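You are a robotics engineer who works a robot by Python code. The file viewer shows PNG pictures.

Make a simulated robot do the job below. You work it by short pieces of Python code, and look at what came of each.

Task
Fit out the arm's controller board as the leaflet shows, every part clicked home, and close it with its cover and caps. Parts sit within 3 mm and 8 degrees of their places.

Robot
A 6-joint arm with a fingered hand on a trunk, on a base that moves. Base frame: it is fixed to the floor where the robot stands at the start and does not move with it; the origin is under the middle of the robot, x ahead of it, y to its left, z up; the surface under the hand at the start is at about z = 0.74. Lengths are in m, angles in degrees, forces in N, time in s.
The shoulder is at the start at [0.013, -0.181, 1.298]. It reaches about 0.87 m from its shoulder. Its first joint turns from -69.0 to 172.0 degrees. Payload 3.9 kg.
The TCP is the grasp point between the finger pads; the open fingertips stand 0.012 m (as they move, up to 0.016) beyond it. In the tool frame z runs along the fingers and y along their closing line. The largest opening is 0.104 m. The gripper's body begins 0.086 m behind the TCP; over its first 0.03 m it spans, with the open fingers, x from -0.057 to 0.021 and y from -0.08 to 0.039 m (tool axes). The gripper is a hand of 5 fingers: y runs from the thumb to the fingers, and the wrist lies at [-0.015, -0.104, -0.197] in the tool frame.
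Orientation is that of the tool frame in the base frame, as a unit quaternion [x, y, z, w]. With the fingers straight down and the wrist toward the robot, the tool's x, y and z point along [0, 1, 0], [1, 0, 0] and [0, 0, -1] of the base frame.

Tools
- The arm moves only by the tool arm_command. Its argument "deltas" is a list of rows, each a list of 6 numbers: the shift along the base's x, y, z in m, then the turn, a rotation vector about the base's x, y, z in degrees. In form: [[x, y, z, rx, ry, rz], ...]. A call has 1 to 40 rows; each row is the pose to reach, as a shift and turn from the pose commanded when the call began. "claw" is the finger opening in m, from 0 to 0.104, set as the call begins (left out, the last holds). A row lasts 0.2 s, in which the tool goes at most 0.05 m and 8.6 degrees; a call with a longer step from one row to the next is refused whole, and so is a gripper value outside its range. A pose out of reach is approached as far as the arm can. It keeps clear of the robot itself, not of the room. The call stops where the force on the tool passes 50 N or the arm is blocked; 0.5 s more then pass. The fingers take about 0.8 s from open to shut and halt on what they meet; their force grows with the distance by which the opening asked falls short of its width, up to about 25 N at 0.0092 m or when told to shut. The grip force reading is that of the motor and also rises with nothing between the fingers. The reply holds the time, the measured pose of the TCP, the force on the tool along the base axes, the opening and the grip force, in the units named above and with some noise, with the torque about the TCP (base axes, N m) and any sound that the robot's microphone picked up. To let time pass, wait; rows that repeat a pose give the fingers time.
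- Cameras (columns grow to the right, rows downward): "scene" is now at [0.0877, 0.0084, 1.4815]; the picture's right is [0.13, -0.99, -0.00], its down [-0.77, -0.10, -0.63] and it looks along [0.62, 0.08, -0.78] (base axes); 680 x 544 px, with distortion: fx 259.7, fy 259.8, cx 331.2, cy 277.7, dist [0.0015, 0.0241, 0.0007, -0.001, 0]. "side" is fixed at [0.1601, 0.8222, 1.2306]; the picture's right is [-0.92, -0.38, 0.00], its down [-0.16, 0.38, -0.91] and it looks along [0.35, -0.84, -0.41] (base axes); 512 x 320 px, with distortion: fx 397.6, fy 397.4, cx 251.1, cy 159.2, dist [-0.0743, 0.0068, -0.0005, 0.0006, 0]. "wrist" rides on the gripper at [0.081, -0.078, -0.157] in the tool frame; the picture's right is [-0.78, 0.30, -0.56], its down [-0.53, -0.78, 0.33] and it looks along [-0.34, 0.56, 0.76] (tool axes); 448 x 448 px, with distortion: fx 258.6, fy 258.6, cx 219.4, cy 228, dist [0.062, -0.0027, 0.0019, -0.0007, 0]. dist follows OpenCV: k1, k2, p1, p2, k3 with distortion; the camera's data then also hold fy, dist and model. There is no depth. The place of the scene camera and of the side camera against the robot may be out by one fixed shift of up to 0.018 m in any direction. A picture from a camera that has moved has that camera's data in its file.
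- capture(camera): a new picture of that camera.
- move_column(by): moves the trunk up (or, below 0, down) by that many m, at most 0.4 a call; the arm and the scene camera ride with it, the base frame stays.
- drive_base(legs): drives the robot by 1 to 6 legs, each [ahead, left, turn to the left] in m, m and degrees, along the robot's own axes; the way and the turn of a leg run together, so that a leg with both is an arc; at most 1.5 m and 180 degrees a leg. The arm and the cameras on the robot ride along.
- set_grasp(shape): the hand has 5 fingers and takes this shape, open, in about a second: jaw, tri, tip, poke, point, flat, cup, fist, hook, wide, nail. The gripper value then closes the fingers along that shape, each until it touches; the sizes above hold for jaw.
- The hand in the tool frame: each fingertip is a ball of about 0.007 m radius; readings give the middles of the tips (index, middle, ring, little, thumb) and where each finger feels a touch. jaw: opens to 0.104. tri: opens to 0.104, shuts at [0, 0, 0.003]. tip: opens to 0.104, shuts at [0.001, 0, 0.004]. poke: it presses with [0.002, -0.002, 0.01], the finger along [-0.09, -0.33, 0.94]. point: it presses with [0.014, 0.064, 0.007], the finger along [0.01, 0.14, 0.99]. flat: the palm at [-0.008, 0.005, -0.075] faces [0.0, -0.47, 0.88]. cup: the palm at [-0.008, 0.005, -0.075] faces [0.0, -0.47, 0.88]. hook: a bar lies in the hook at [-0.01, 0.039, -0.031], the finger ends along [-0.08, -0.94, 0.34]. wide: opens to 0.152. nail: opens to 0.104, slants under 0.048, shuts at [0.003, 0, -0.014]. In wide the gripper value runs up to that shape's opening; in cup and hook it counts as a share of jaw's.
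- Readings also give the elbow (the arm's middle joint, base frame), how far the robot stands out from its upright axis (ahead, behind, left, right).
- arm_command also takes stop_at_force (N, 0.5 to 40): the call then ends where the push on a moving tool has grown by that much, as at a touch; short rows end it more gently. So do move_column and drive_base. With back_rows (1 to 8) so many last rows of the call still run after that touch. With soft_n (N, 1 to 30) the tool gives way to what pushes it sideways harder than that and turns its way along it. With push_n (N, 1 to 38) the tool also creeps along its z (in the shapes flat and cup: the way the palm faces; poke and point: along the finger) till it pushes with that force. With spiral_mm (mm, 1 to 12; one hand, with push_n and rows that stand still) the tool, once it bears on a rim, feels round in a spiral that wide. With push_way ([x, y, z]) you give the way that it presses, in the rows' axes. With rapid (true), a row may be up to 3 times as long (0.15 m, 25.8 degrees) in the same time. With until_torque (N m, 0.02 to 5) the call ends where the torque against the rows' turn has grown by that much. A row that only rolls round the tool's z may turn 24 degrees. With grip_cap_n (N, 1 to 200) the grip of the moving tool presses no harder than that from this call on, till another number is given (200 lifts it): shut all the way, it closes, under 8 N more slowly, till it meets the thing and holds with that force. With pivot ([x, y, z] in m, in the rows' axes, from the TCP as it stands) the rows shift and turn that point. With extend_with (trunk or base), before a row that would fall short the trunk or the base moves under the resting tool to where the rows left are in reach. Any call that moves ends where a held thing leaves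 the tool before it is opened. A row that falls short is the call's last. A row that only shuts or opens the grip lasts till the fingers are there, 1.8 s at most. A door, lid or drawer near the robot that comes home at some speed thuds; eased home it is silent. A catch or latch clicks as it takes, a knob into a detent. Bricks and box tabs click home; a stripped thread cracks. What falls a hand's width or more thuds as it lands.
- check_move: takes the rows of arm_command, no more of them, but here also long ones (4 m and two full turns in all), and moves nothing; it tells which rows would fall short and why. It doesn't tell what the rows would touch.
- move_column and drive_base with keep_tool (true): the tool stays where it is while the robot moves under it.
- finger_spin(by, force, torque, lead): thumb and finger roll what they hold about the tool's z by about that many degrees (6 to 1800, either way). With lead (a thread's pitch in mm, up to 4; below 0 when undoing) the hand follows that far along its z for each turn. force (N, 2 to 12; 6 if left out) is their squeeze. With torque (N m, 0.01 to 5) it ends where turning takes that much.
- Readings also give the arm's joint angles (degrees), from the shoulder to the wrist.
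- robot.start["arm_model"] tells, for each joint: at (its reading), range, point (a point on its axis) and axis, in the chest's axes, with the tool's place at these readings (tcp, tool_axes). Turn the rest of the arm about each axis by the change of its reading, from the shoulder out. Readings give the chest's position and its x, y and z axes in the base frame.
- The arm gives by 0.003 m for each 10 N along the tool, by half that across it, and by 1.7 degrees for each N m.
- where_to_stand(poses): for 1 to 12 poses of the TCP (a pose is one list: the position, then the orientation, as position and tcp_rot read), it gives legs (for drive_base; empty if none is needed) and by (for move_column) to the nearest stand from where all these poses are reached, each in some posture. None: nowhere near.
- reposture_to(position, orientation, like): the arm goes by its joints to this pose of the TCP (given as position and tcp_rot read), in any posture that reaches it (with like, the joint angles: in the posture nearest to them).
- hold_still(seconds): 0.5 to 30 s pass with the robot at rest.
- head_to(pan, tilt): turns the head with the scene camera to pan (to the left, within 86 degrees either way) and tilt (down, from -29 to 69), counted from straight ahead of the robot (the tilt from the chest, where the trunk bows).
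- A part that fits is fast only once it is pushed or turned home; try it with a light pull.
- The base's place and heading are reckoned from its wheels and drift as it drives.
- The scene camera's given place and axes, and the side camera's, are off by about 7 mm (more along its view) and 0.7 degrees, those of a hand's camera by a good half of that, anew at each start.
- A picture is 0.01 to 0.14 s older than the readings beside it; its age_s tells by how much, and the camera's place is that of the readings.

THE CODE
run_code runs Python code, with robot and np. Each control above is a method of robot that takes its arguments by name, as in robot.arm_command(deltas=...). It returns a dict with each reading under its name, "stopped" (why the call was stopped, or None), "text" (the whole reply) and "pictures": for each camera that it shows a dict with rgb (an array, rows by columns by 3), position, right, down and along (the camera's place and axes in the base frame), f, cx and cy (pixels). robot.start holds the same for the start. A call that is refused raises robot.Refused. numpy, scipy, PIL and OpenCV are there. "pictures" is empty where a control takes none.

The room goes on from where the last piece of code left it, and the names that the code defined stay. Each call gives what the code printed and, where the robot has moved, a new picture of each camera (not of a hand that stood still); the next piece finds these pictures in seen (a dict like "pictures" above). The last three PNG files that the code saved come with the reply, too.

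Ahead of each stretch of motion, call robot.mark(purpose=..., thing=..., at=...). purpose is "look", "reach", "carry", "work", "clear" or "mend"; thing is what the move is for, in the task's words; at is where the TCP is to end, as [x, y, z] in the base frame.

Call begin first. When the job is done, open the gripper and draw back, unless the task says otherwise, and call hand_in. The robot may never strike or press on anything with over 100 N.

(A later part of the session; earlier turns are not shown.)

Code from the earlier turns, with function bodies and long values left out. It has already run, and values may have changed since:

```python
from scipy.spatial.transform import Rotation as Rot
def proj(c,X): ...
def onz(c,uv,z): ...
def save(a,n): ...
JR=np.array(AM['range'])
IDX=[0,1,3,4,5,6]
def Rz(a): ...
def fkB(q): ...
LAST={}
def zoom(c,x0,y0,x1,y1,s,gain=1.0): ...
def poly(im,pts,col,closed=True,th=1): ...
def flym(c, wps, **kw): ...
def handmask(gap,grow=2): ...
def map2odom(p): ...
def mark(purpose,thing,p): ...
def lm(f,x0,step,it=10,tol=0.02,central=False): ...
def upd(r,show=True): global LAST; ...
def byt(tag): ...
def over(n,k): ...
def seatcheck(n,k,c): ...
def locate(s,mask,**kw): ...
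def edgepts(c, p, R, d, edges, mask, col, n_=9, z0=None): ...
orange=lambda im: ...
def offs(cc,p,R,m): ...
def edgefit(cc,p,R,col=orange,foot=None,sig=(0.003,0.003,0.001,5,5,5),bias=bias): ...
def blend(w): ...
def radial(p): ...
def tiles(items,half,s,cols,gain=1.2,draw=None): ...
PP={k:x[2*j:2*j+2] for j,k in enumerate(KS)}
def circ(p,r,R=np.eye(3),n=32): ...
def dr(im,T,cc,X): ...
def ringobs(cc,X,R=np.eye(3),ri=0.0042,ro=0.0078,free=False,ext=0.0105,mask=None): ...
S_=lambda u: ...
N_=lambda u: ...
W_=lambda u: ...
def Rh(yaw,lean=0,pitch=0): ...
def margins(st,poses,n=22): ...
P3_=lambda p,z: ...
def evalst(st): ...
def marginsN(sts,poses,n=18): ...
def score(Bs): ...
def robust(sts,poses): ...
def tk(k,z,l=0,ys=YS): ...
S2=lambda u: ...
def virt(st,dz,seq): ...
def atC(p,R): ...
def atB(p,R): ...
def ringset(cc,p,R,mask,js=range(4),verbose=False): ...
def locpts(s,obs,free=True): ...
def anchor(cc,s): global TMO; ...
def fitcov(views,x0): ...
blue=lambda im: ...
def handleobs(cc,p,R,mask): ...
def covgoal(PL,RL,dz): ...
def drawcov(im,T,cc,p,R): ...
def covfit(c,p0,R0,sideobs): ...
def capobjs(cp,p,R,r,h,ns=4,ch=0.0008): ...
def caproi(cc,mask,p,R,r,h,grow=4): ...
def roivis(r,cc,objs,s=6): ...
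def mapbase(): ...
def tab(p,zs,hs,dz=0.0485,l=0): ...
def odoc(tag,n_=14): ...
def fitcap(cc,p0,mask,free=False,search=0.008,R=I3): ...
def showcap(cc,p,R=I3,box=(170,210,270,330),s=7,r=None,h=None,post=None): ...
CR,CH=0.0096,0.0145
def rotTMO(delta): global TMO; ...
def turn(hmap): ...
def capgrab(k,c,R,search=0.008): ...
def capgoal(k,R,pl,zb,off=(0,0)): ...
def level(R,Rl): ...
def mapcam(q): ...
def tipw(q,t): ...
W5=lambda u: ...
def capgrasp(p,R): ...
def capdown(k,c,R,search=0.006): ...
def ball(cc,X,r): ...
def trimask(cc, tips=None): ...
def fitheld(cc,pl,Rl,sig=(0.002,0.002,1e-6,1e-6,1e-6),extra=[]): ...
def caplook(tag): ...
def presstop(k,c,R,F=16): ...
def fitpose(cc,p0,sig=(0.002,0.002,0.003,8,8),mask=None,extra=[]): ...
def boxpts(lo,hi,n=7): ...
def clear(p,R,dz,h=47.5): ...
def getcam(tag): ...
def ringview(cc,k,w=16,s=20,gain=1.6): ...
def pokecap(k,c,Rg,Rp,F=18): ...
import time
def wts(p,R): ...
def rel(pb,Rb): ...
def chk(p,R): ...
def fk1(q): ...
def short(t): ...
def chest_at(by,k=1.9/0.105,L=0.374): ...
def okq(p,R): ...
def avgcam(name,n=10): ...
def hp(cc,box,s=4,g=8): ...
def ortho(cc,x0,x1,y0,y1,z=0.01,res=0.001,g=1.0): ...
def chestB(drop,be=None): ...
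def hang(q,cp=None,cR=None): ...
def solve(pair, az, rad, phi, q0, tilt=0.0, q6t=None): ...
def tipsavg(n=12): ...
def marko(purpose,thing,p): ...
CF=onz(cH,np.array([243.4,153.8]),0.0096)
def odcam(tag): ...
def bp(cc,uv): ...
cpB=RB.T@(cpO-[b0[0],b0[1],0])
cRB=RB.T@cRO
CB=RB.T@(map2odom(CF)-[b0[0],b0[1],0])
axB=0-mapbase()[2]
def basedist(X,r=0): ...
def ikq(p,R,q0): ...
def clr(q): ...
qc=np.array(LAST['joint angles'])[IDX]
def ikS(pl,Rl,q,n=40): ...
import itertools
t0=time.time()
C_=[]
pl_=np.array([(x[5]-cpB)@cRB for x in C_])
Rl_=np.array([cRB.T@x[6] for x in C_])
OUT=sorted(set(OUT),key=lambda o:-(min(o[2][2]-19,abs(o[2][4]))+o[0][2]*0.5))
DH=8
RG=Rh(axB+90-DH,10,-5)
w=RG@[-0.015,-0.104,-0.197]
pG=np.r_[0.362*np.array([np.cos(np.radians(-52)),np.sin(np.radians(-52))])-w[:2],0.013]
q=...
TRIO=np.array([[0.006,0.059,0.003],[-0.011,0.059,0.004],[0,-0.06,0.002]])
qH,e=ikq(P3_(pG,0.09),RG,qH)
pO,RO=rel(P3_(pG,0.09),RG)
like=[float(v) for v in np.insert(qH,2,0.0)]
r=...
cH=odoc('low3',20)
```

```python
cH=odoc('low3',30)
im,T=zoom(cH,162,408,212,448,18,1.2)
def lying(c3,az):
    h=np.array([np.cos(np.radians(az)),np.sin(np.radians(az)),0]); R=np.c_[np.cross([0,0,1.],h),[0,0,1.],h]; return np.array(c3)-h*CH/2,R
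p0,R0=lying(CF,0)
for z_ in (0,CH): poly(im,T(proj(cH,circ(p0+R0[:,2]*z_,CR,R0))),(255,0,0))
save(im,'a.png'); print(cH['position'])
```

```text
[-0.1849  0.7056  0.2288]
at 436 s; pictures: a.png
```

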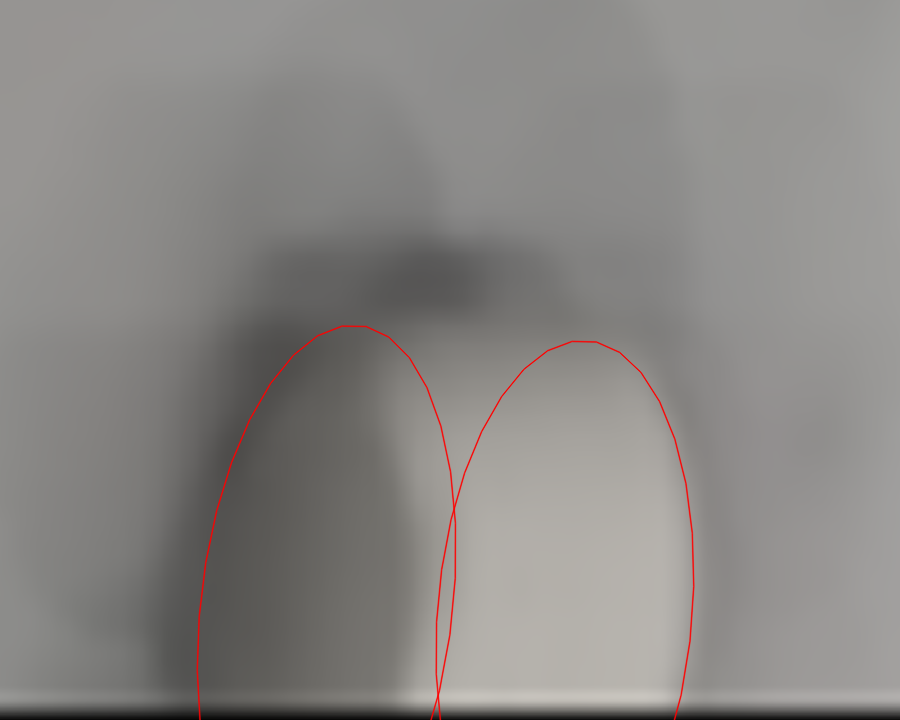

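```python
d=CB-Rz(DH)@pG; d[2]=0; v=Rz(-DH/2)@d; print(v); marko('mend','dropped cap',P3_(map2odom(CF),0.09))
h0=LAST['robot x, y, heading'][2]
r=upd(robot.drive_base(legs=[[float(v[0]),float(v[1]),float(DH)]])); print(r['robot x, y, heading']); rotTMO(0.037*(r['robot x, y, heading'][2]-h0)); print(mapbase())
cH=odoc('low4',30); print(proj(cH,CF[None]),cH['pt'])
def fitlying(cc,c3,az,mask,search=0.0,freez=False):
    y=np.array([0,0,0,0.]); c3=np.array(c3,float)
    def pose(y): return lying(c3+[y[0],y[1],y[3] if len(y)>3 else 0],az+y[2])
    def ob(y):
        p,R=pose(y)
        if R[:,2]@(cc['position']-p)<0: p=p+R[:,2]*CH; R=R@np.diag([-1,1,-1.])
        return capobjs(cc['position'],p,R,CR,CH,ns=7,ch=0.001)
    y=y[:4 if freez else 3]
    for rd in range(3):
        r=caproi(cc,mask,*pose(y),CR,CH,grow=3)
        y,e=lm(lambda y:r.solve(cc,ob(y)),y,np.array([1.5e-4,1.5e-4,0.7,1.5e-4])[:len(y)],central=True)
    return c3+[y[0],y[1],y[3] if freez else 0],az+y[2],e,roivis(r,cc,ob(y),8)
u=proj(cH,CF[None])[0]; im,T=zoom(cH,int(u[0])-35,int(u[1])-35,int(u[0])+35,int(u[1])+35,12,1.2); p0,R0=lying(CF,0)
for z_ in (0,CH): poly(im,T(proj(cH,circ(p0+R0[:,2]*z_,CR,R0))),(255,0,0))
save(im,'a.png')
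```

```text
[-0.1862 -0.0362  0.    ]
t 437.6 [0.0128, 0.6174, 0.0897] F [-0.2, 0.3, -0.2] gap 0.1002 0.1
[-0.1132, 0.1869, 125.9]
[ -0.1087   0.1993 128.3295]
[[162.0618 281.4869]] [-0.0007  0.635   0.0896]
at 438 s; pictures: scene, wrist, side, a.png
```

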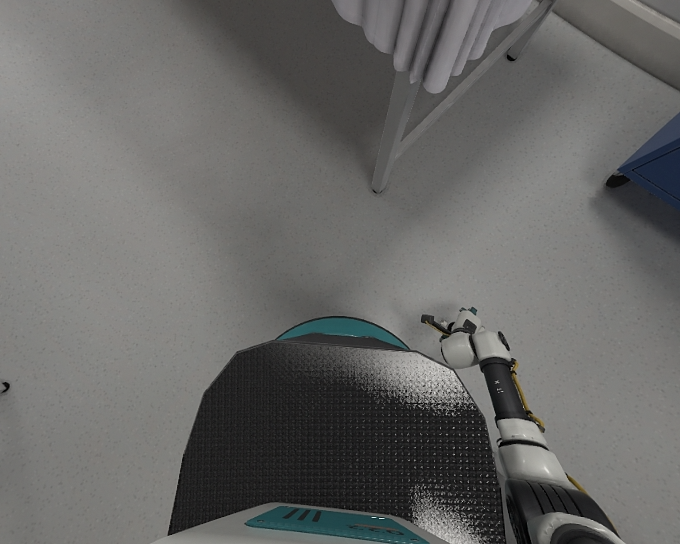

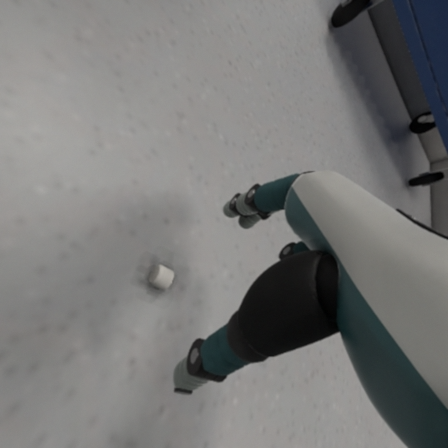

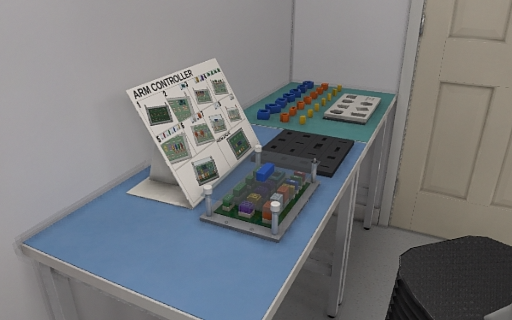

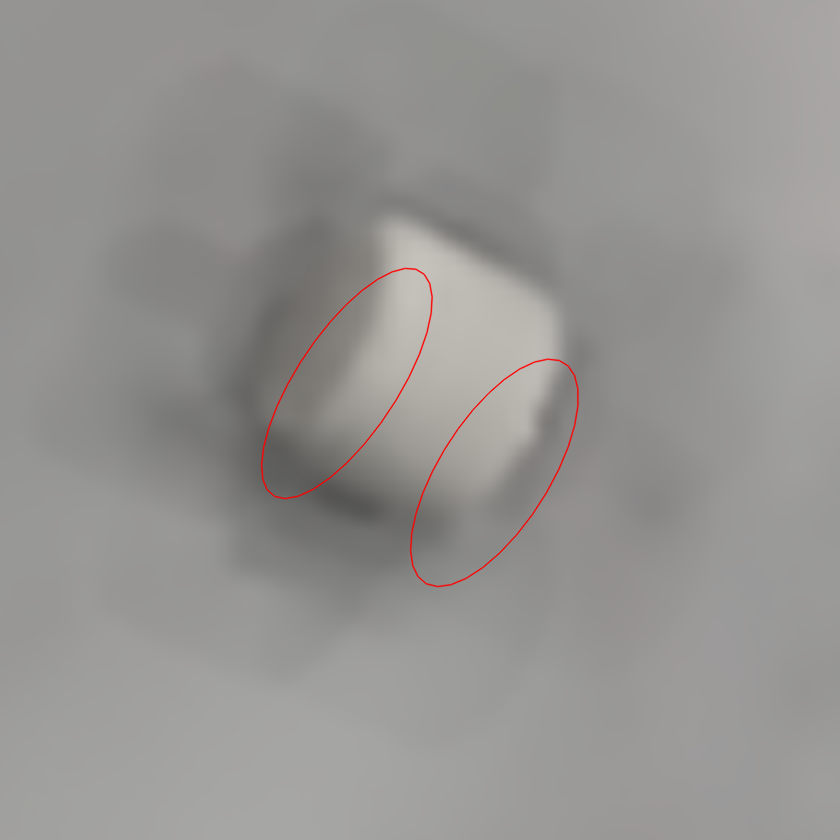

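```python
c3=onz(cH,np.array([160.3,276.7]),0.0096); mk0=handmask(0.1)
CF,AZ,e,v=fitlying(cH,c3,-3,mk0); print(CF,AZ,e); save(v,'b.png')
def lygrasp(c3,az,zc,lean=10,pit=-5):
    R=Rh(az+90,lean,pit); return P3_(c3,zc)-R@[0.0,0.0005,0.0038],R
g,Rg=lygrasp(CF,AZ,0.0105); print(g,np.degrees(Rot.from_matrix(Rg@cH['Rt'].T).as_rotvec()))
mark('mend','dropped cap',g)
r=flym(cH,[(g+[0,0,0.026],Rg)],claw=0.032,pk=dict(v0=0.004,acc=0.003,v1=0.003,vmax=0.01,wmax=3)); print(r['joint angles'],r['fingertips'])
cH1=odoc('low5',30); print(cH1['pt']-g)
CF1,AZ1,e,v=fitlying(cH1,CF,AZ,handmask(0.032)); print(CF1,AZ1,e)
u=proj(cH1,CF1[None])[0]; im,T=zoom(cH1,int(u[0])-45,int(u[1])-55,int(u[0])+55,int(u[1])+45,9,1.2); p0,R0=lying(CF1,AZ1)
for z_ in (0,CH): poly(im,T(proj(cH1,circ(p0+R0[:,2]*z_,CR,R0))),(255,0,0))
save(im,'a.png')
```

```text
[-0.003   0.6372  0.0096] 3.1614372136688678 5.448303
[-0.0036  0.637   0.0143] [ 0.1394 -0.1133  3.1711]
t 440.0 [0.0105, 0.619, 0.0402] F [-0.2, 0.3, -0.1] gap 0.032 0.1
[14.6, 15.9, 0.0, 54.9, 145.8, 23.0, -110.8] [[0.0089, 0.0233, 0.0039], [-0.0072, 0.0233, 0.0043], [-0.0249, -0.0071, -0.0557], [-0.0366, -0.0081, -0.0609], [0.0003, -0.0243, 0.0028]]
[ 0.0007 -0.0008  0.0266]
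[-0.0037  0.6364  0.0096] -4.40942582384445 5.5337186
at 440 s; pictures: scene, wrist, side, b.png, a.png
```

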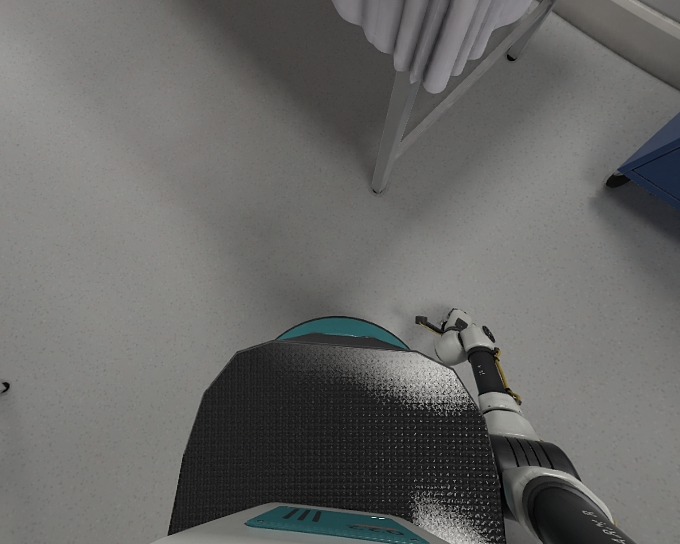

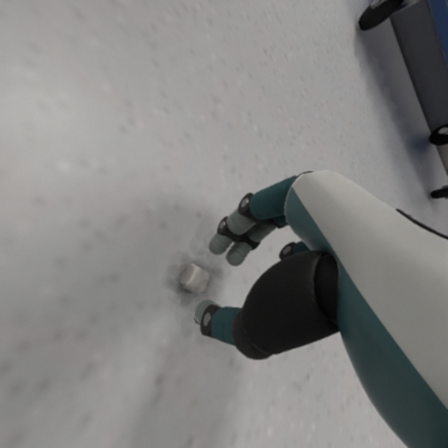

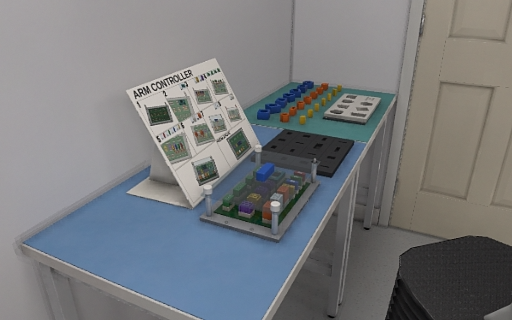

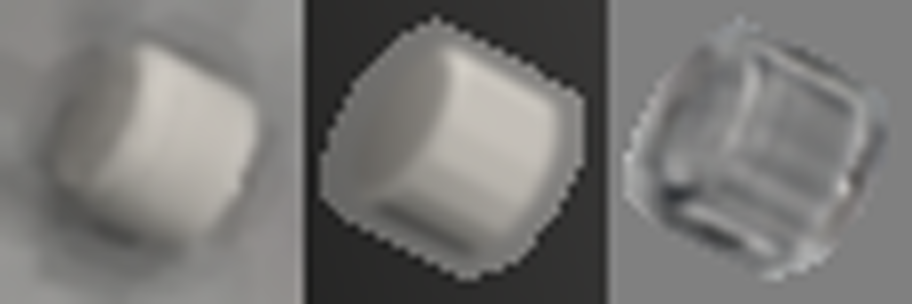

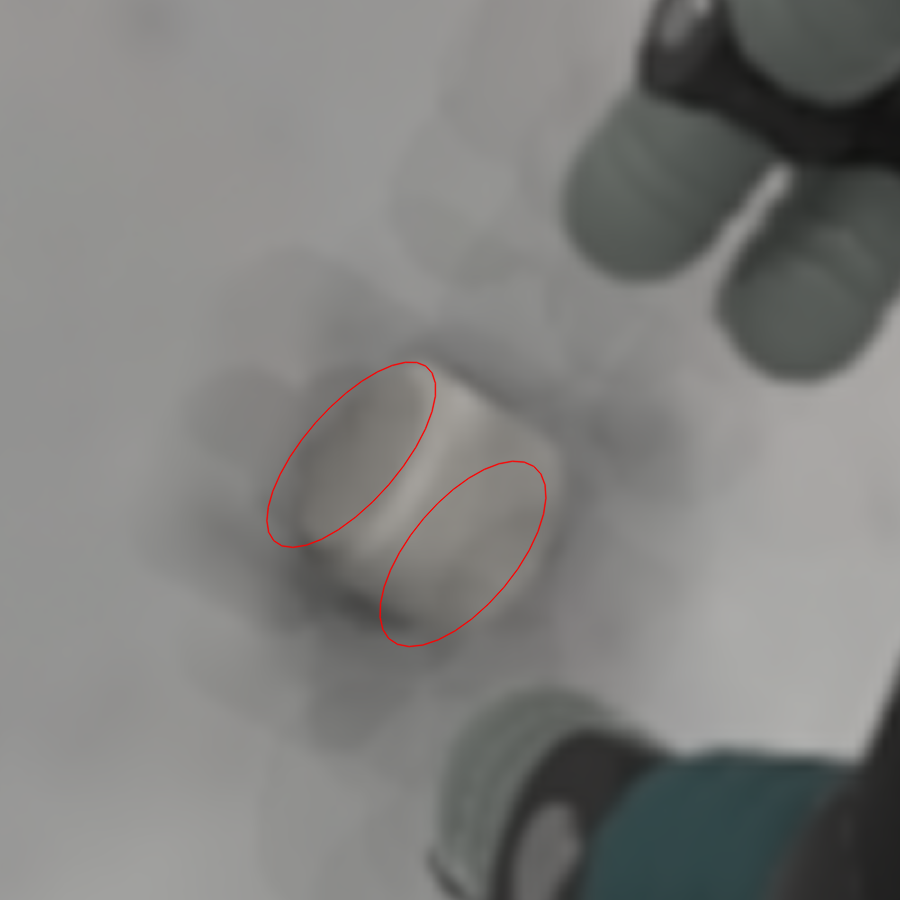

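```python
def showly(cc,c3,az,s=10,g=3.0,w=36):
    u=proj(cc,np.array(c3)[None])[0]; x0,y0=int(u[0])-w,int(u[1])-w; im,T=zoom(cc,x0,y0,x0+2*w,y0+2*w,s,1.0)
    m=np.median(im); im=np.ascontiguousarray(np.uint8(np.clip(128+g*(im.astype(np.float32)-m),0,255))); p0,R0=lying(c3,az)
    for z_ in (0,CH): poly(im,T(proj(cc,circ(p0+R0[:,2]*z_,CR,R0))),(255,0,0))
    return im
save(np.hstack([showly(cH,CF,AZ),showly(cH1,CF,AZ)]),'a.png')
```

```text
at 440 s; pictures: a.png
```

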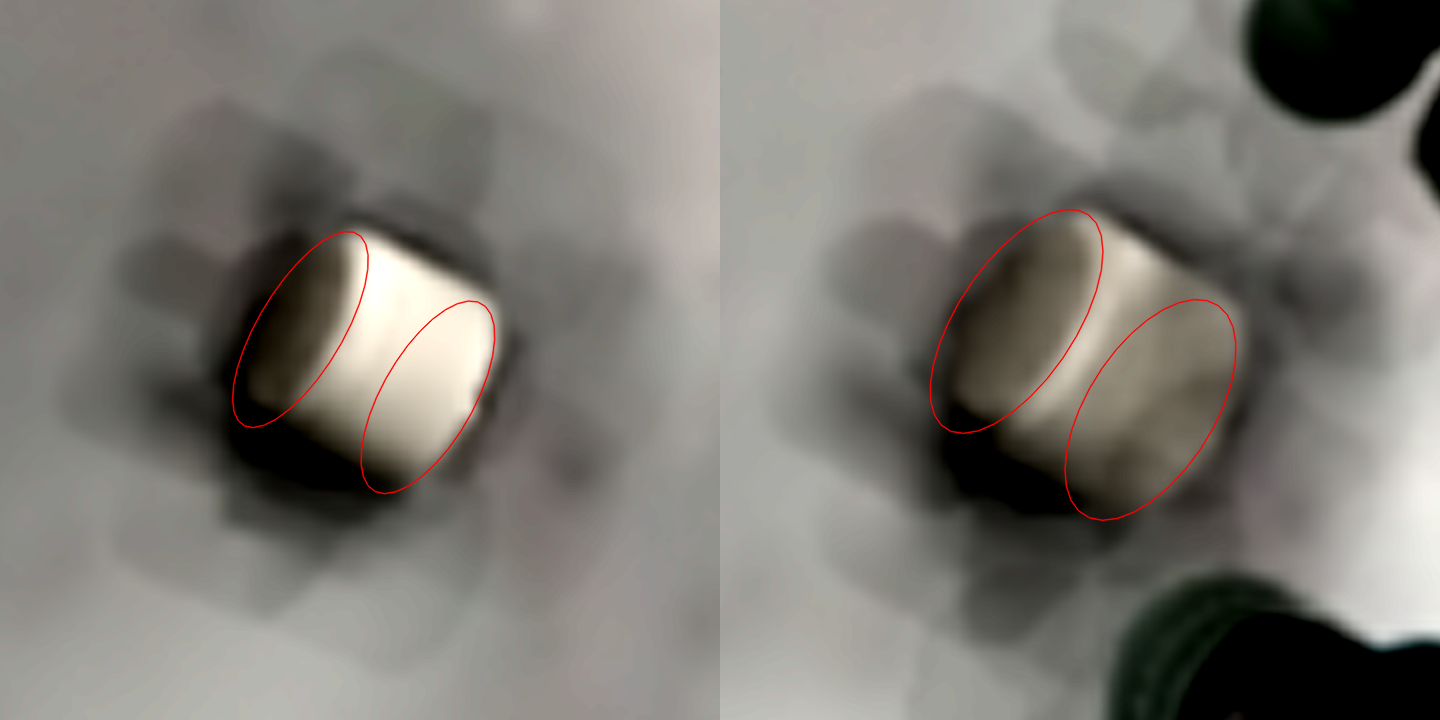

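```python
CF=np.array([-0.0027,0.6371,0.0096]); AZ=3.0
g,Rg=lygrasp(CF,AZ,0.0095); g=g-Rg@[0.0004,0,0]; mark('mend','dropped cap',g)
r=flym(cH1,[(P3_(g,cH1['pt'][2]-0.006),Rg),(g,Rg)],pk=dict(v0=0.003,acc=0.001,v1=0.0015,vmax=0.0035,rnd=0.002),stop_at_force=3); print(r['joint angles'],r['fingertips'])
cH2=odoc('low6',30); print((cH2['pt']-g)*1000, np.round((cH2['pt']+np.array(r['fingertips'])[[0,1,4]]@cH2['Rt'].T-CF)*1000,1))
save(showly(cH2,CF,AZ,s=9,g=2,w=50),'a.png')
```

```text
t 442.4 [0.0111, 0.6201, 0.0148] F [0.2, -0.7, 1.7] gap 0.0314 0.1 touch: [[0.0127, 0.0234, 0.0115], -, -, -, -] stopped in row 9: the force on the tool changed by as much as was asked; the commanded pose now lies on the row's line, as far along as the tool got
[21.8, 13.6, 0.0, 41.5, 131.2, 18.2, -98.3] [[0.0089, 0.0233, 0.0039], [-0.0072, 0.0233, 0.0043], [-0.0249, -0.0071, -0.0557], [-0.0366, -0.0081, -0.0609], [0.0003, -0.0243, 0.0028]]
[-0.0697  1.3311  1.8327] [[ -9.3  23.6  -1.7]
 [  6.6  24.4   0.7]
 [  0.8 -23.3   4.8]]
at 442 s; pictures: scene, wrist, side, a.png
```

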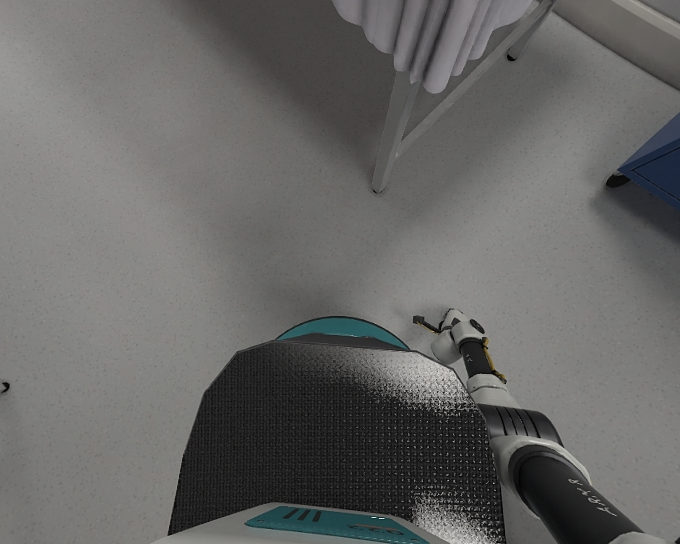

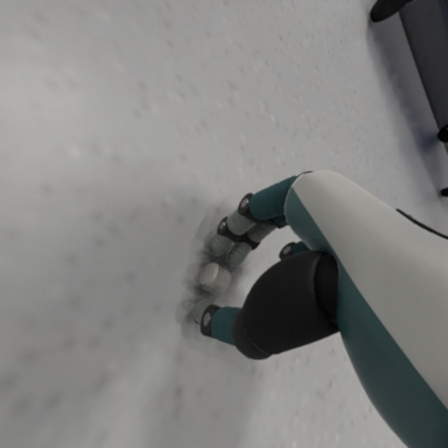

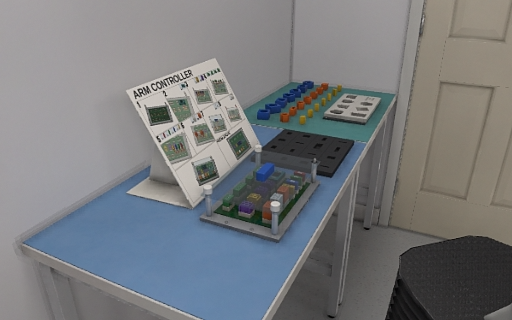

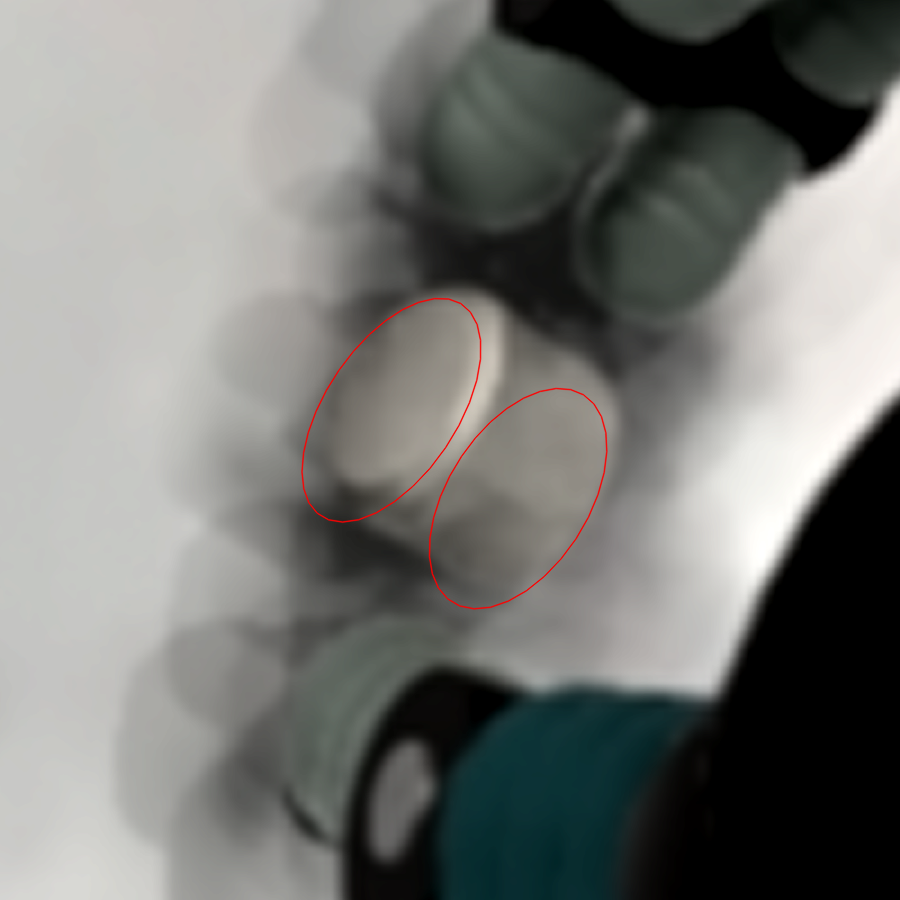

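```python
r=upd(robot.arm_command(deltas=[[0.]*6],claw=0.0,grip_cap_n=7)); print(r['fingertips'])
cH3=odoc('low7',30); print(np.round((cH3['pt']+np.array(r['fingertips'])[[0,1,4]]@cH3['Rt'].T-CF)*1000,1))
save(showly(cH3,CF,AZ,s=9,g=2,w=50),'a.png')
```

```text
t 443.5 [0.0123, 0.6191, 0.0153] F [0.1, -0.3, 0.9] gap 0.0138 4.4 mean force: [0.18, 0.1, 1.16] touch: [[0.008, 0.0081, 0.0047], [-0.0035, 0.0087, 0.004], -, -, [0.0011, -0.0094, 0.004]]
[[0.0086, 0.0127, 0.0039], [-0.0089, 0.0128, 0.004], [-0.0249, -0.0071, -0.0557], [-0.0366, -0.008, -0.062], [-0.0001, -0.0163, 0.0031]]
[[ -8.4  11.9  -0.1]
 [  8.9  12.9   2.8]
 [  1.1 -16.5   4.6]]
at 444 s; pictures: scene, wrist, side, a.png
```

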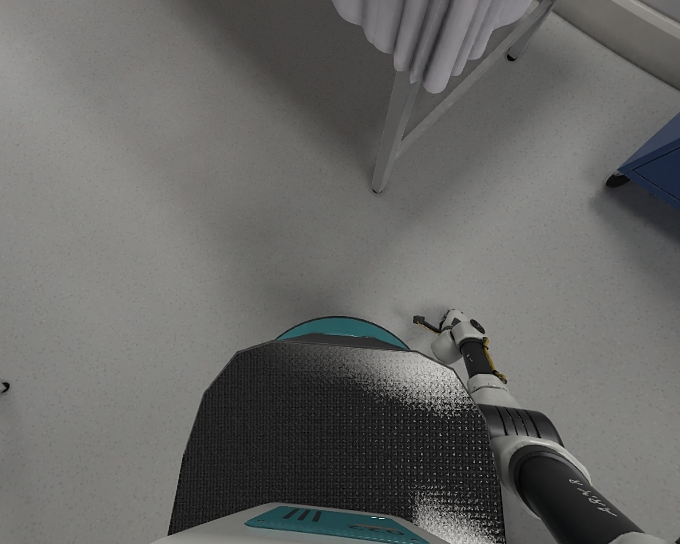

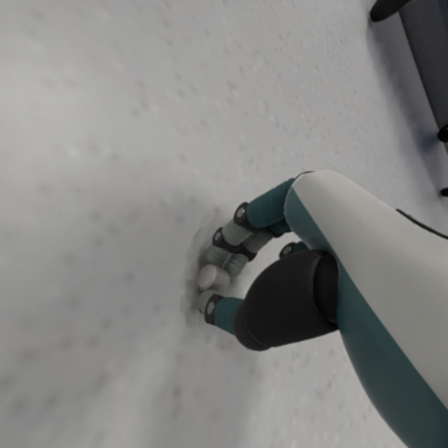

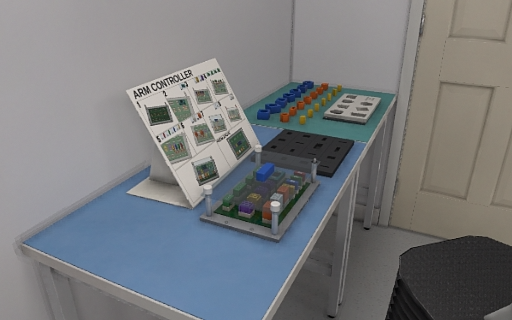

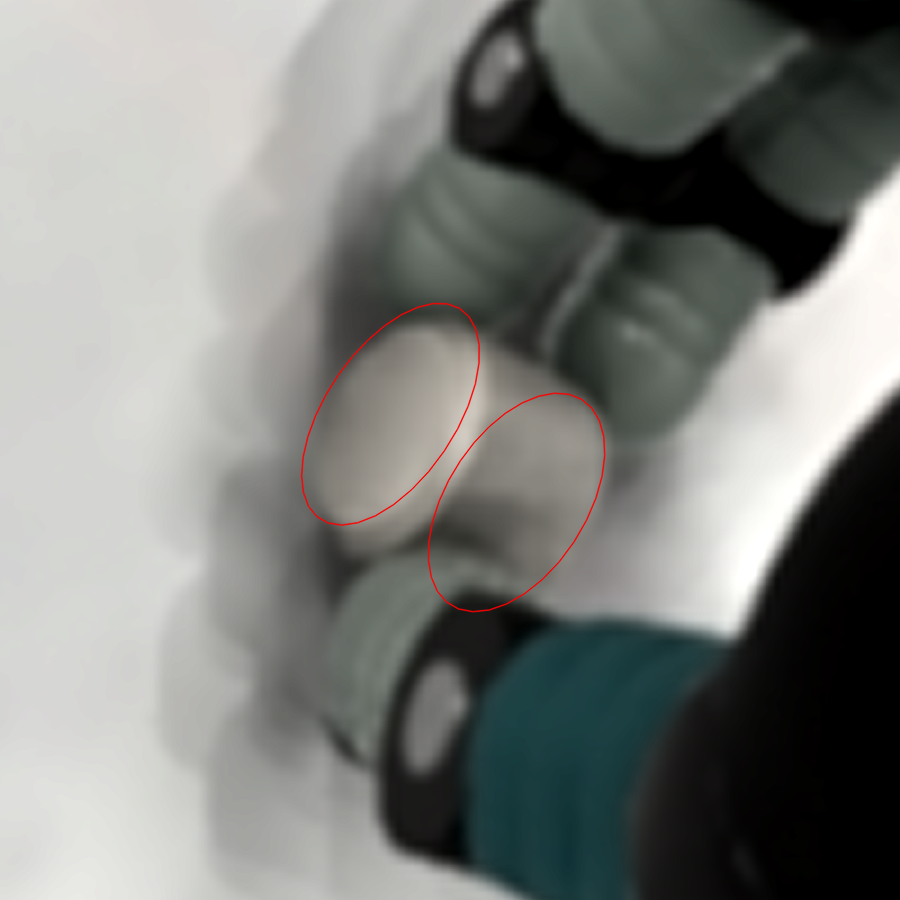

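```python
mark('mend','dropped cap',cH3['pt']+[0,0,0.075])
r=flym(cH3,[(cH3['pt']+[0,0,0.075],cH3['Rt'])],pk=dict(v0=0.002,acc=0.002,v1=0.004,vmax=0.012,wmax=3)); print(r['joint angles'],r['fingertips'])
cH4=odoc('lifted4',30)
c3l=cH3['Rt'].T@(CF+[0.0005,-0.0017,0]-cH3['pt']); p0,R0=lying(CF,AZ); Rl4=cH3['Rt'].T@R0; print(c3l*1000,Rl4[:,2])
def showheld(cc,c3l,Rl,s=9,g=1.6,w=50):
    c3=cc['pt']+cc['Rt']@c3l; R0=cc['Rt']@Rl; u=proj(cc,c3[None])[0]; x0,y0=int(u[0])-w,int(u[1])-w; im,T=zoom(cc,x0,y0,x0+2*w,y0+2*w,s,1.0)
    m=np.median(im); im=np.ascontiguousarray(np.uint8(np.clip(128+g*(im.astype(np.float32)-m),0,255)))
    for z_ in (-CH/2,CH/2): poly(im,T(proj(cc,circ(c3+R0[:,2]*z_,CR,R0))),(255,0,0))
    return im
save(showheld(cH4,c3l,Rl4),'a.png')
```

```text
t 446.1 [0.0113, 0.6209, 0.0909] F [0.0, 0.3, -0.4] gap 0.0125 6.9 touch: [[0.0072, 0.008, 0.0047], [-0.0041, 0.0103, 0.0028], -, -, [0.0015, -0.0087, 0.0036]]
[5.2, 19.8, 0.0, 73.8, 158.0, 32.2, -119.2] [[0.0086, 0.0127, 0.0039], [-0.0091, 0.0115, 0.0032], [-0.0249, -0.0036, -0.0661], [-0.0373, -0.0054, -0.0699], [-0.0012, -0.015, 0.0036]]
[ 0.5346 -1.1831  6.3625] [-0.9848  0.016   0.1727]
at 446 s; pictures: scene, wrist, side, a.png
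```

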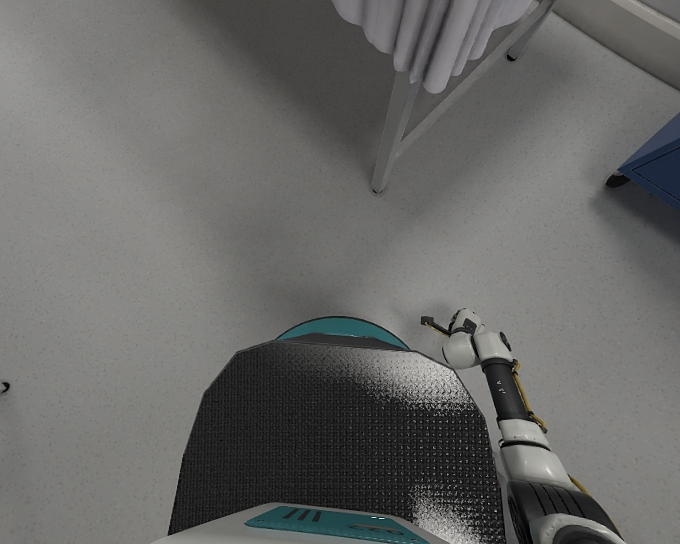

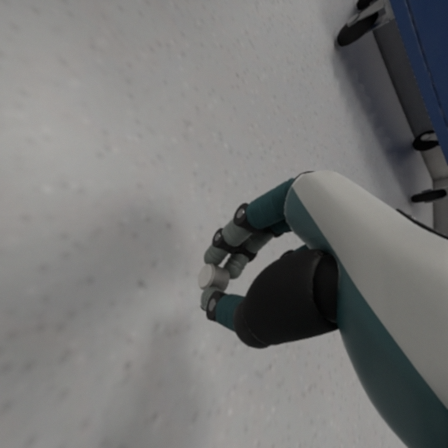

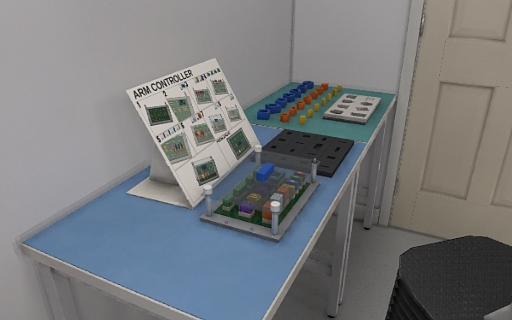

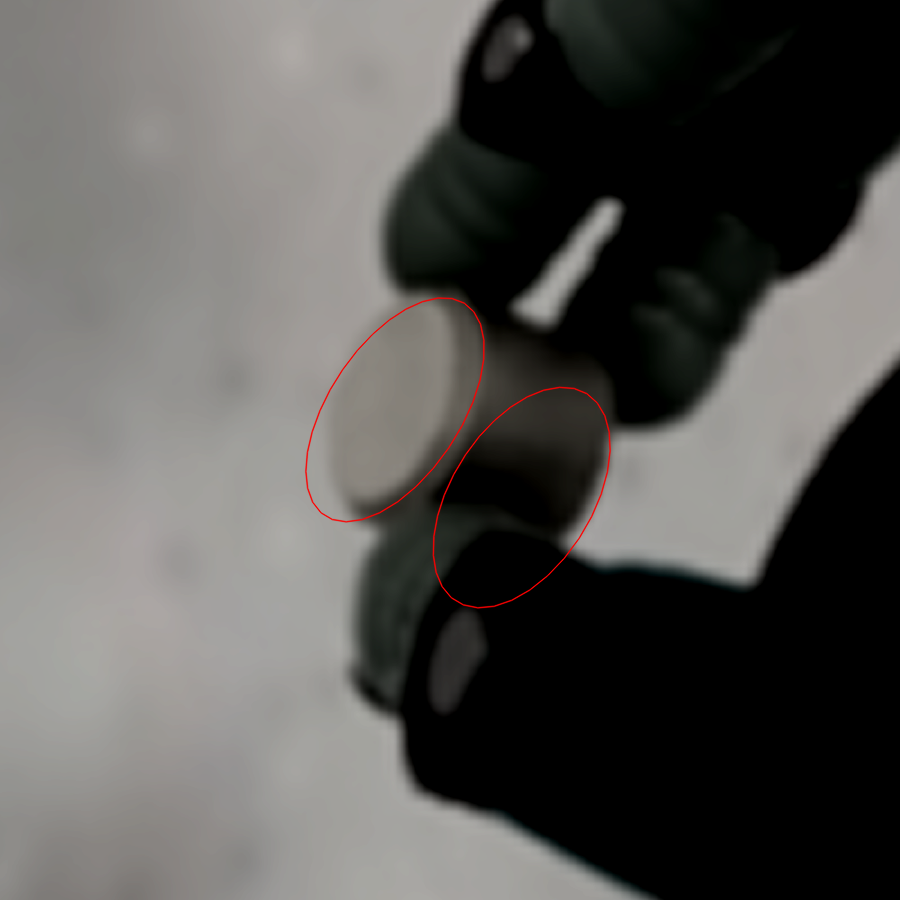

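```python
t0=time.time(); RS_=[]
spots=[(0.45,0.28),(0.50,0.28),(0.55,0.28),(0.50,0.32),(0.43,0.32)]
stands=[(x,y,h,0.0435) for x in (0.0,-0.05) for y in (0.15,0.2,0.25,0.3) for h in (0,8,16,24)]
yaws=(-40,-20,0,20)
PN=[(P3_(PP['NR'],z),Rh(y,0,pt)) for y in yaws for z,pt in ((0.818,0),(0.86,0),(0.82,10))]
mN=marginsN(stands,PN,30).reshape(len(stands),len(yaws),3).min(-1)
for sp in spots:
    PS=[(P3_(sp,z),Rh(y,l,pt)) for y in yaws for z,l,pt in ((0.755,-48,12),(0.85,-48,12),(0.755,0,0),(0.85,0,0),(0.76,-24,6))]
    mS=marginsN(stands,PS,30).reshape(len(stands),len(yaws),5).min(-1)
    for i,st in enumerate(stands): RS_.append((min(mN[i].max(),mS[i].max()),sp,st[:3],mS[i].round().tolist(),mN[i].round().tolist()))
RS_.sort(key=lambda x:-x[0]); print(time.time()-t0)
for x in RS_[:25]: print(round(x[0]),x[1:])
```

```text
2.6599504947662354
4 ((0.55, 0.28), (-0.05, 0.25, 24), [-8.0, -41.0, 4.0, -50.0], [25.0, 9.0, -50.0, -50.0])
1 ((0.55, 0.28), (-0.05, 0.3, 16), [-13.0, -50.0, 1.0, -50.0], [34.0, 25.0, 5.0, -8.0])
1 ((0.5, 0.28), (-0.05, 0.25, 24), [-21.0, -25.0, -14.0, 1.0], [25.0, 9.0, -50.0, -50.0])
1 ((0.55, 0.28), (0.0, 0.25, 24), [-21.0, -25.0, -14.0, 1.0], [14.0, -50.0, -50.0, -50.0])
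-3 ((0.5, 0.28), (-0.05, 0.3, 16), [-29.0, -50.0, -19.0, -3.0], [34.0, 25.0, 5.0, -8.0])
-3 ((0.55, 0.28), (0.0, 0.3, 16), [-29.0, -50.0, -19.0, -3.0], [21.0, -50.0, -50.0, -50.0])
-5 ((0.55, 0.28), (-0.05, 0.2, 24), [-50.0, -33.0, -5.0, -50.0], [27.0, 26.0, 15.0, -50.0])
-13 ((0.55, 0.28), (-0.05, 0.25, 16), [-50.0, -50.0, -13.0, -50.0], [32.0, 31.0, 14.0, 3.0])
-13 ((0.5, 0.32), (-0.05, 0.25, 24), [-33.0, -30.0, -26.0, -13.0], [25.0, 9.0, -50.0, -50.0])
-14 ((0.55, 0.28), (-0.05, 0.15, 24), [-50.0, -50.0, -14.0, -50.0], [28.0, 25.0, 24.0, 10.0])
-16 ((0.5, 0.28), (-0.05, 0.2, 24), [-36.0, -32.0, -28.0, -16.0], [27.0, 26.0, 15.0, -50.0])
-16 ((0.55, 0.28), (0.0, 0.2, 24), [-36.0, -32.0, -28.0, -16.0], [22.0, 16.0, -0.0, -50.0])
-19 ((0.5, 0.32), (-0.05, 0.3, 16), [-38.0, -50.0, -33.0, -19.0], [34.0, 25.0, 5.0, -8.0])
-19 ((0.55, 0.28), (-0.05, 0.3, 8), [-50.0, -50.0, -19.0, -50.0], [38.0, 28.0, 16.0, 13.0])
-21 ((0.5, 0.28), (0.0, 0.25, 24), [-45.0, -45.0, -37.0, -21.0], [14.0, -50.0, -50.0, -50.0])
-21 ((0.45, 0.28), (-0.05, 0.25, 24), [-45.0, -45.0, -37.0, -21.0], [25.0, 9.0, -50.0, -50.0])
-22 ((0.5, 0.28), (-0.05, 0.25, 16), [-40.0, -50.0, -36.0, -22.0], [32.0, 31.0, 14.0, 3.0])
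-22 ((0.55, 0.28), (0.0, 0.25, 16), [-40.0, -50.0, -36.0, -22.0], [25.0, 21.0, 9.0, -50.0])
-22 ((0.45, 0.28), (-0.05, 0.3, 16), [-52.0, -50.0, -40.0, -22.0], [34.0, 25.0, 5.0, -8.0])
-22 ((0.5, 0.28), (0.0, 0.3, 16), [-52.0, -50.0, -40.0, -22.0], [21.0, -50.0, -50.0, -50.0])
-24 ((0.55, 0.28), (-0.05, 0.2, 16), [-50.0, -50.0, -24.0, -50.0], [31.0, 28.0, 22.0, 12.0])
-25 ((0.5, 0.28), (-0.05, 0.3, 8), [-47.0, -50.0, -40.0, -25.0], [38.0, 28.0, 16.0, 13.0])
-25 ((0.55, 0.28), (0.0, 0.3, 8), [-47.0, -50.0, -40.0, -25.0], [31.0, 26.0, 9.0, 3.0])
-27 ((0.5, 0.32), (-0.05, 0.2, 24), [-43.0, -38.0, -36.0, -27.0], [27.0, 26.0, 15.0, -50.0])
-29 ((0.5, 0.28), (-0.05, 0.15, 24), [-50.0, -39.0, -38.0, -29.0], [28.0, 25.0, 24.0, 10.0])
at 446 s; pictures: none, as the robot has not moved
```

```python
RS_=[]; yaws=(-30,-15,0,15,30,45)
stands=[(x,y,h,0.0435) for x,y in ((0.0,0.27),(-0.02,0.22)) for h in (30,38,46,54)]
for sp in [(0.47,0.28),(0.52,0.28),(0.57,0.28),(0.52,0.31)]:
    PS=[(P3_(sp,z),Rh(y,l,pt)) for y in yaws for z,l,pt in ((0.755,-48,12),(0.85,-48,12),(0.755,0,0),(0.85,0,0),(0.76,-24,6))]
    mS=marginsN(stands,PS,30).reshape(len(stands),len(yaws),5).min(-1)
    for i,st in enumerate(stands): print(sp,st[:3],mS[i].round().astype(int).tolist())
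st2=[(x,y,h,0.0435) for x,y in ((0.0,0.27),(-0.02,0.22)) for h in (0,8,16)]
PN=[(P3_(PP['NR'],z),Rh(y,0,pt)) for y in (-50,-35,-20,0) for z,pt in ((0.818,0),(0.86,0),(0.82,10))]
print(marginsN(st2,PN,30).reshape(len(st2),4,3).min(-1).round())
```

```text
(0.47, 0.28) (0.0, 0.27, 30) [-38, -33, -22, -7, 12, 27]
(0.47, 0.28) (0.0, 0.27, 38) [-13, -20, -50, 1, 10, 27]
(0.47, 0.28) (0.0, 0.27, 46) [-6, -19, -4, -50, -6, 15]
(0.47, 0.28) (0.0, 0.27, 54) [-9, -21, -46, -50, -50, -50]
(0.47, 0.28) (-0.02, 0.22, 30) [-43, -42, -36, -25, -9, 9]
(0.47, 0.28) (-0.02, 0.22, 38) [-22, -19, -50, 3, 18, 29]
(0.47, 0.28) (-0.02, 0.22, 46) [-1, -11, -50, -5, 4, 19]
(0.47, 0.28) (-0.02, 0.22, 54) [-3, -13, -38, -50, -10, 10]
(0.52, 0.28) (0.0, 0.27, 30) [-15, -32, -2, 11, 26, 30]
(0.52, 0.28) (0.0, 0.27, 38) [-3, -23, -50, 4, 15, 33]
(0.52, 0.28) (0.0, 0.27, 46) [-5, -21, -50, -50, 1, 22]
(0.52, 0.28) (0.0, 0.27, 54) [-8, -23, -50, -50, 4, -50]
(0.52, 0.28) (-0.02, 0.22, 30) [-18, -25, -12, -1, 13, -50]
(0.52, 0.28) (-0.02, 0.22, 38) [-1, -17, -50, 6, 21, 32]
(0.52, 0.28) (-0.02, 0.22, 46) [-1, -14, -50, -3, 7, 26]
(0.52, 0.28) (-0.02, 0.22, 54) [-3, -15, -49, -50, -50, 17]
(0.57, 0.28) (0.0, 0.27, 30) [-6, -50, 0, 16, 29, -50]
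(0.57, 0.28) (0.0, 0.27, 38) [-4, -32, -8, 8, 21, -50]
(0.57, 0.28) (0.0, 0.27, 46) [-5, -27, -50, -5, 9, -50]
(0.57, 0.28) (0.0, 0.27, 54) [-8, -27, -27, -50, -50, 12]
(0.57, 0.28) (-0.02, 0.22, 30) [-8, -41, -1, 16, -50, -50]
(0.57, 0.28) (-0.02, 0.22, 38) [-4, -27, -8, 10, 25, -50]
(0.57, 0.28) (-0.02, 0.22, 46) [-3, -21, -50, 2, 13, -50]
(0.57, 0.28) (-0.02, 0.22, 54) [-4, -20, -5, -50, 3, -50]
(0.52, 0.31) (0.0, 0.27, 30) [-24, -25, -14, -2, 14, 26]
(0.52, 0.31) (0.0, 0.27, 38) [-1, -18, -50, 5, 18, 34]
(0.52, 0.31) (0.0, 0.27, 46) [-2, -16, -50, -5, 3, 23]
(0.52, 0.31) (0.0, 0.27, 54) [-5, -17, -48, -50, -50, 10]
(0.52, 0.31) (-0.02, 0.22, 30) [-24, -24, -20, -11, 2, -50]
(0.52, 0.31) (-0.02, 0.22, 38) [-4, -13, -50, 6, 23, 29]
(0.52, 0.31) (-0.02, 0.22, 46) [0, -10, -50, -2, 11, 27]
(0.52, 0.31) (-0.02, 0.22, 54) [-1, -10, -42, -50, -3, 16]
[[ 30.  33.  31.  24.]
 [ 31.  29.  28.  14.]
 [ 27.  25.  16. -50.]
 [  6.  21.  31.  31.]
 [ 28.  30.  28.  24.]
 [ 29.  27.  26.  17.]]
at 446 s; pictures: none, as the robot has not moved
```

```python
RS_=[]; yaws=(-60,-45,-30,-15)
stands=[(x,y,h,dz) for x in (0.0,-0.06) for y in (0.36,0.42,0.48,0.54) for h in (-16,-8,0,8,16) for dz in (0.0435,)]
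PN=[(P3_(PP['NR'],z),Rh(y,0,pt)) for y in (-75,-60,-45,-30) for z,pt in ((0.818,0),(0.86,0),(0.82,10))]
mN=marginsN(stands,PN,30).reshape(len(stands),4,3).min(-1)
for sp in [(0.47,0.28),(0.53,0.28),(0.58,0.29)]:
    PS=[(P3_(sp,z),Rh(y,l,pt)) for y in yaws for z,l,pt in ((0.755,-48,12),(0.85,-48,12),(0.755,0,0),(0.85,0,0),(0.76,-24,6))]
    mS=marginsN(stands,PS,30).reshape(len(stands),len(yaws),5).min(-1)
    for i,st in enumerate(stands): RS_.append((min(mN[i].max(),mS[i].max()),mS[i].max(),sp,st[:3],mS[i].round().tolist(),mN[i].round().tolist()))
RS_.sort(key=lambda x:-x[0])
for x in RS_[:12]: print(round(x[0]),x[2:])
RS_.sort(key=lambda x:-x[1]); print()
for x in RS_[:12]: print(round(x[1]),x[2:])
```

```text
16 ((0.47, 0.28), (-0.06, 0.54, 0), [-8.0, -50.0, -0.0, 16.0], [35.0, 32.0, 22.0, 16.0])
16 ((0.53, 0.28), (0.0, 0.54, 0), [-8.0, -50.0, -0.0, 16.0], [46.0, 34.0, 21.0, 11.0])
15 ((0.53, 0.28), (-0.06, 0.54, 8), [-13.0, -47.0, -5.0, 15.0], [45.0, 33.0, 19.0, 8.0])
14 ((0.47, 0.28), (0.0, 0.54, 0), [-7.0, -36.0, -1.0, 14.0], [46.0, 34.0, 21.0, 11.0])
13 ((0.53, 0.28), (-0.06, 0.48, 0), [-50.0, -40.0, -4.0, 13.0], [43.0, 40.0, 29.0, 20.0])
13 ((0.58, 0.29), (0.0, 0.54, 8), [-10.0, -39.0, -6.0, 13.0], [45.0, 33.0, 16.0, -1.0])
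10 ((0.47, 0.28), (-0.06, 0.54, 8), [-4.0, -31.0, -7.0, 10.0], [45.0, 33.0, 19.0, 8.0])
10 ((0.53, 0.28), (0.0, 0.54, 8), [-4.0, -31.0, -7.0, 10.0], [45.0, 33.0, 16.0, -1.0])
9 ((0.53, 0.28), (-0.06, 0.48, 8), [-9.0, -27.0, -50.0, 9.0], [43.0, 42.0, 28.0, 14.0])
9 ((0.58, 0.29), (-0.06, 0.48, 16), [-50.0, -32.0, -50.0, 9.0], [40.0, 29.0, 18.0, 6.0])
8 ((0.58, 0.29), (0.0, 0.48, 8), [-7.0, -22.0, -50.0, 8.0], [43.0, 34.0, 25.0, 9.0])
7 ((0.47, 0.28), (-0.06, 0.48, 8), [-1.0, -15.0, -50.0, 7.0], [43.0, 42.0, 28.0, 14.0])

16 ((0.47, 0.28), (-0.06, 0.54, 0), [-8.0, -50.0, -0.0, 16.0], [35.0, 32.0, 22.0, 16.0])
16 ((0.53, 0.28), (0.0, 0.54, 0), [-8.0, -50.0, -0.0, 16.0], [46.0, 34.0, 21.0, 11.0])
15 ((0.53, 0.28), (-0.06, 0.54, 8), [-13.0, -47.0, -5.0, 15.0], [45.0, 33.0, 19.0, 8.0])
14 ((0.47, 0.28), (0.0, 0.54, 0), [-7.0, -36.0, -1.0, 14.0], [46.0, 34.0, 21.0, 11.0])
13 ((0.53, 0.28), (-0.06, 0.48, 0), [-50.0, -40.0, -4.0, 13.0], [43.0, 40.0, 29.0, 20.0])
13 ((0.58, 0.29), (0.0, 0.54, 8), [-10.0, -39.0, -6.0, 13.0], [45.0, 33.0, 16.0, -1.0])
10 ((0.47, 0.28), (-0.06, 0.54, 8), [-4.0, -31.0, -7.0, 10.0], [45.0, 33.0, 19.0, 8.0])
10 ((0.53, 0.28), (0.0, 0.54, 8), [-4.0, -31.0, -7.0, 10.0], [45.0, 33.0, 16.0, -1.0])
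9 ((0.53, 0.28), (-0.06, 0.48, 8), [-9.0, -27.0, -50.0, 9.0], [43.0, 42.0, 28.0, 14.0])
9 ((0.58, 0.29), (-0.06, 0.48, 16), [-50.0, -32.0, -50.0, 9.0], [40.0, 29.0, 18.0, 6.0])
8 ((0.58, 0.29), (0.0, 0.48, 8), [-7.0, -22.0, -50.0, 8.0], [43.0, 34.0, 25.0, 9.0])
7 ((0.47, 0.28), (-0.06, 0.48, 8), [-1.0, -15.0, -50.0, 7.0], [43.0, 42.0, 28.0, 14.0])
at 446 s; pictures: none, as the robot has not moved
```

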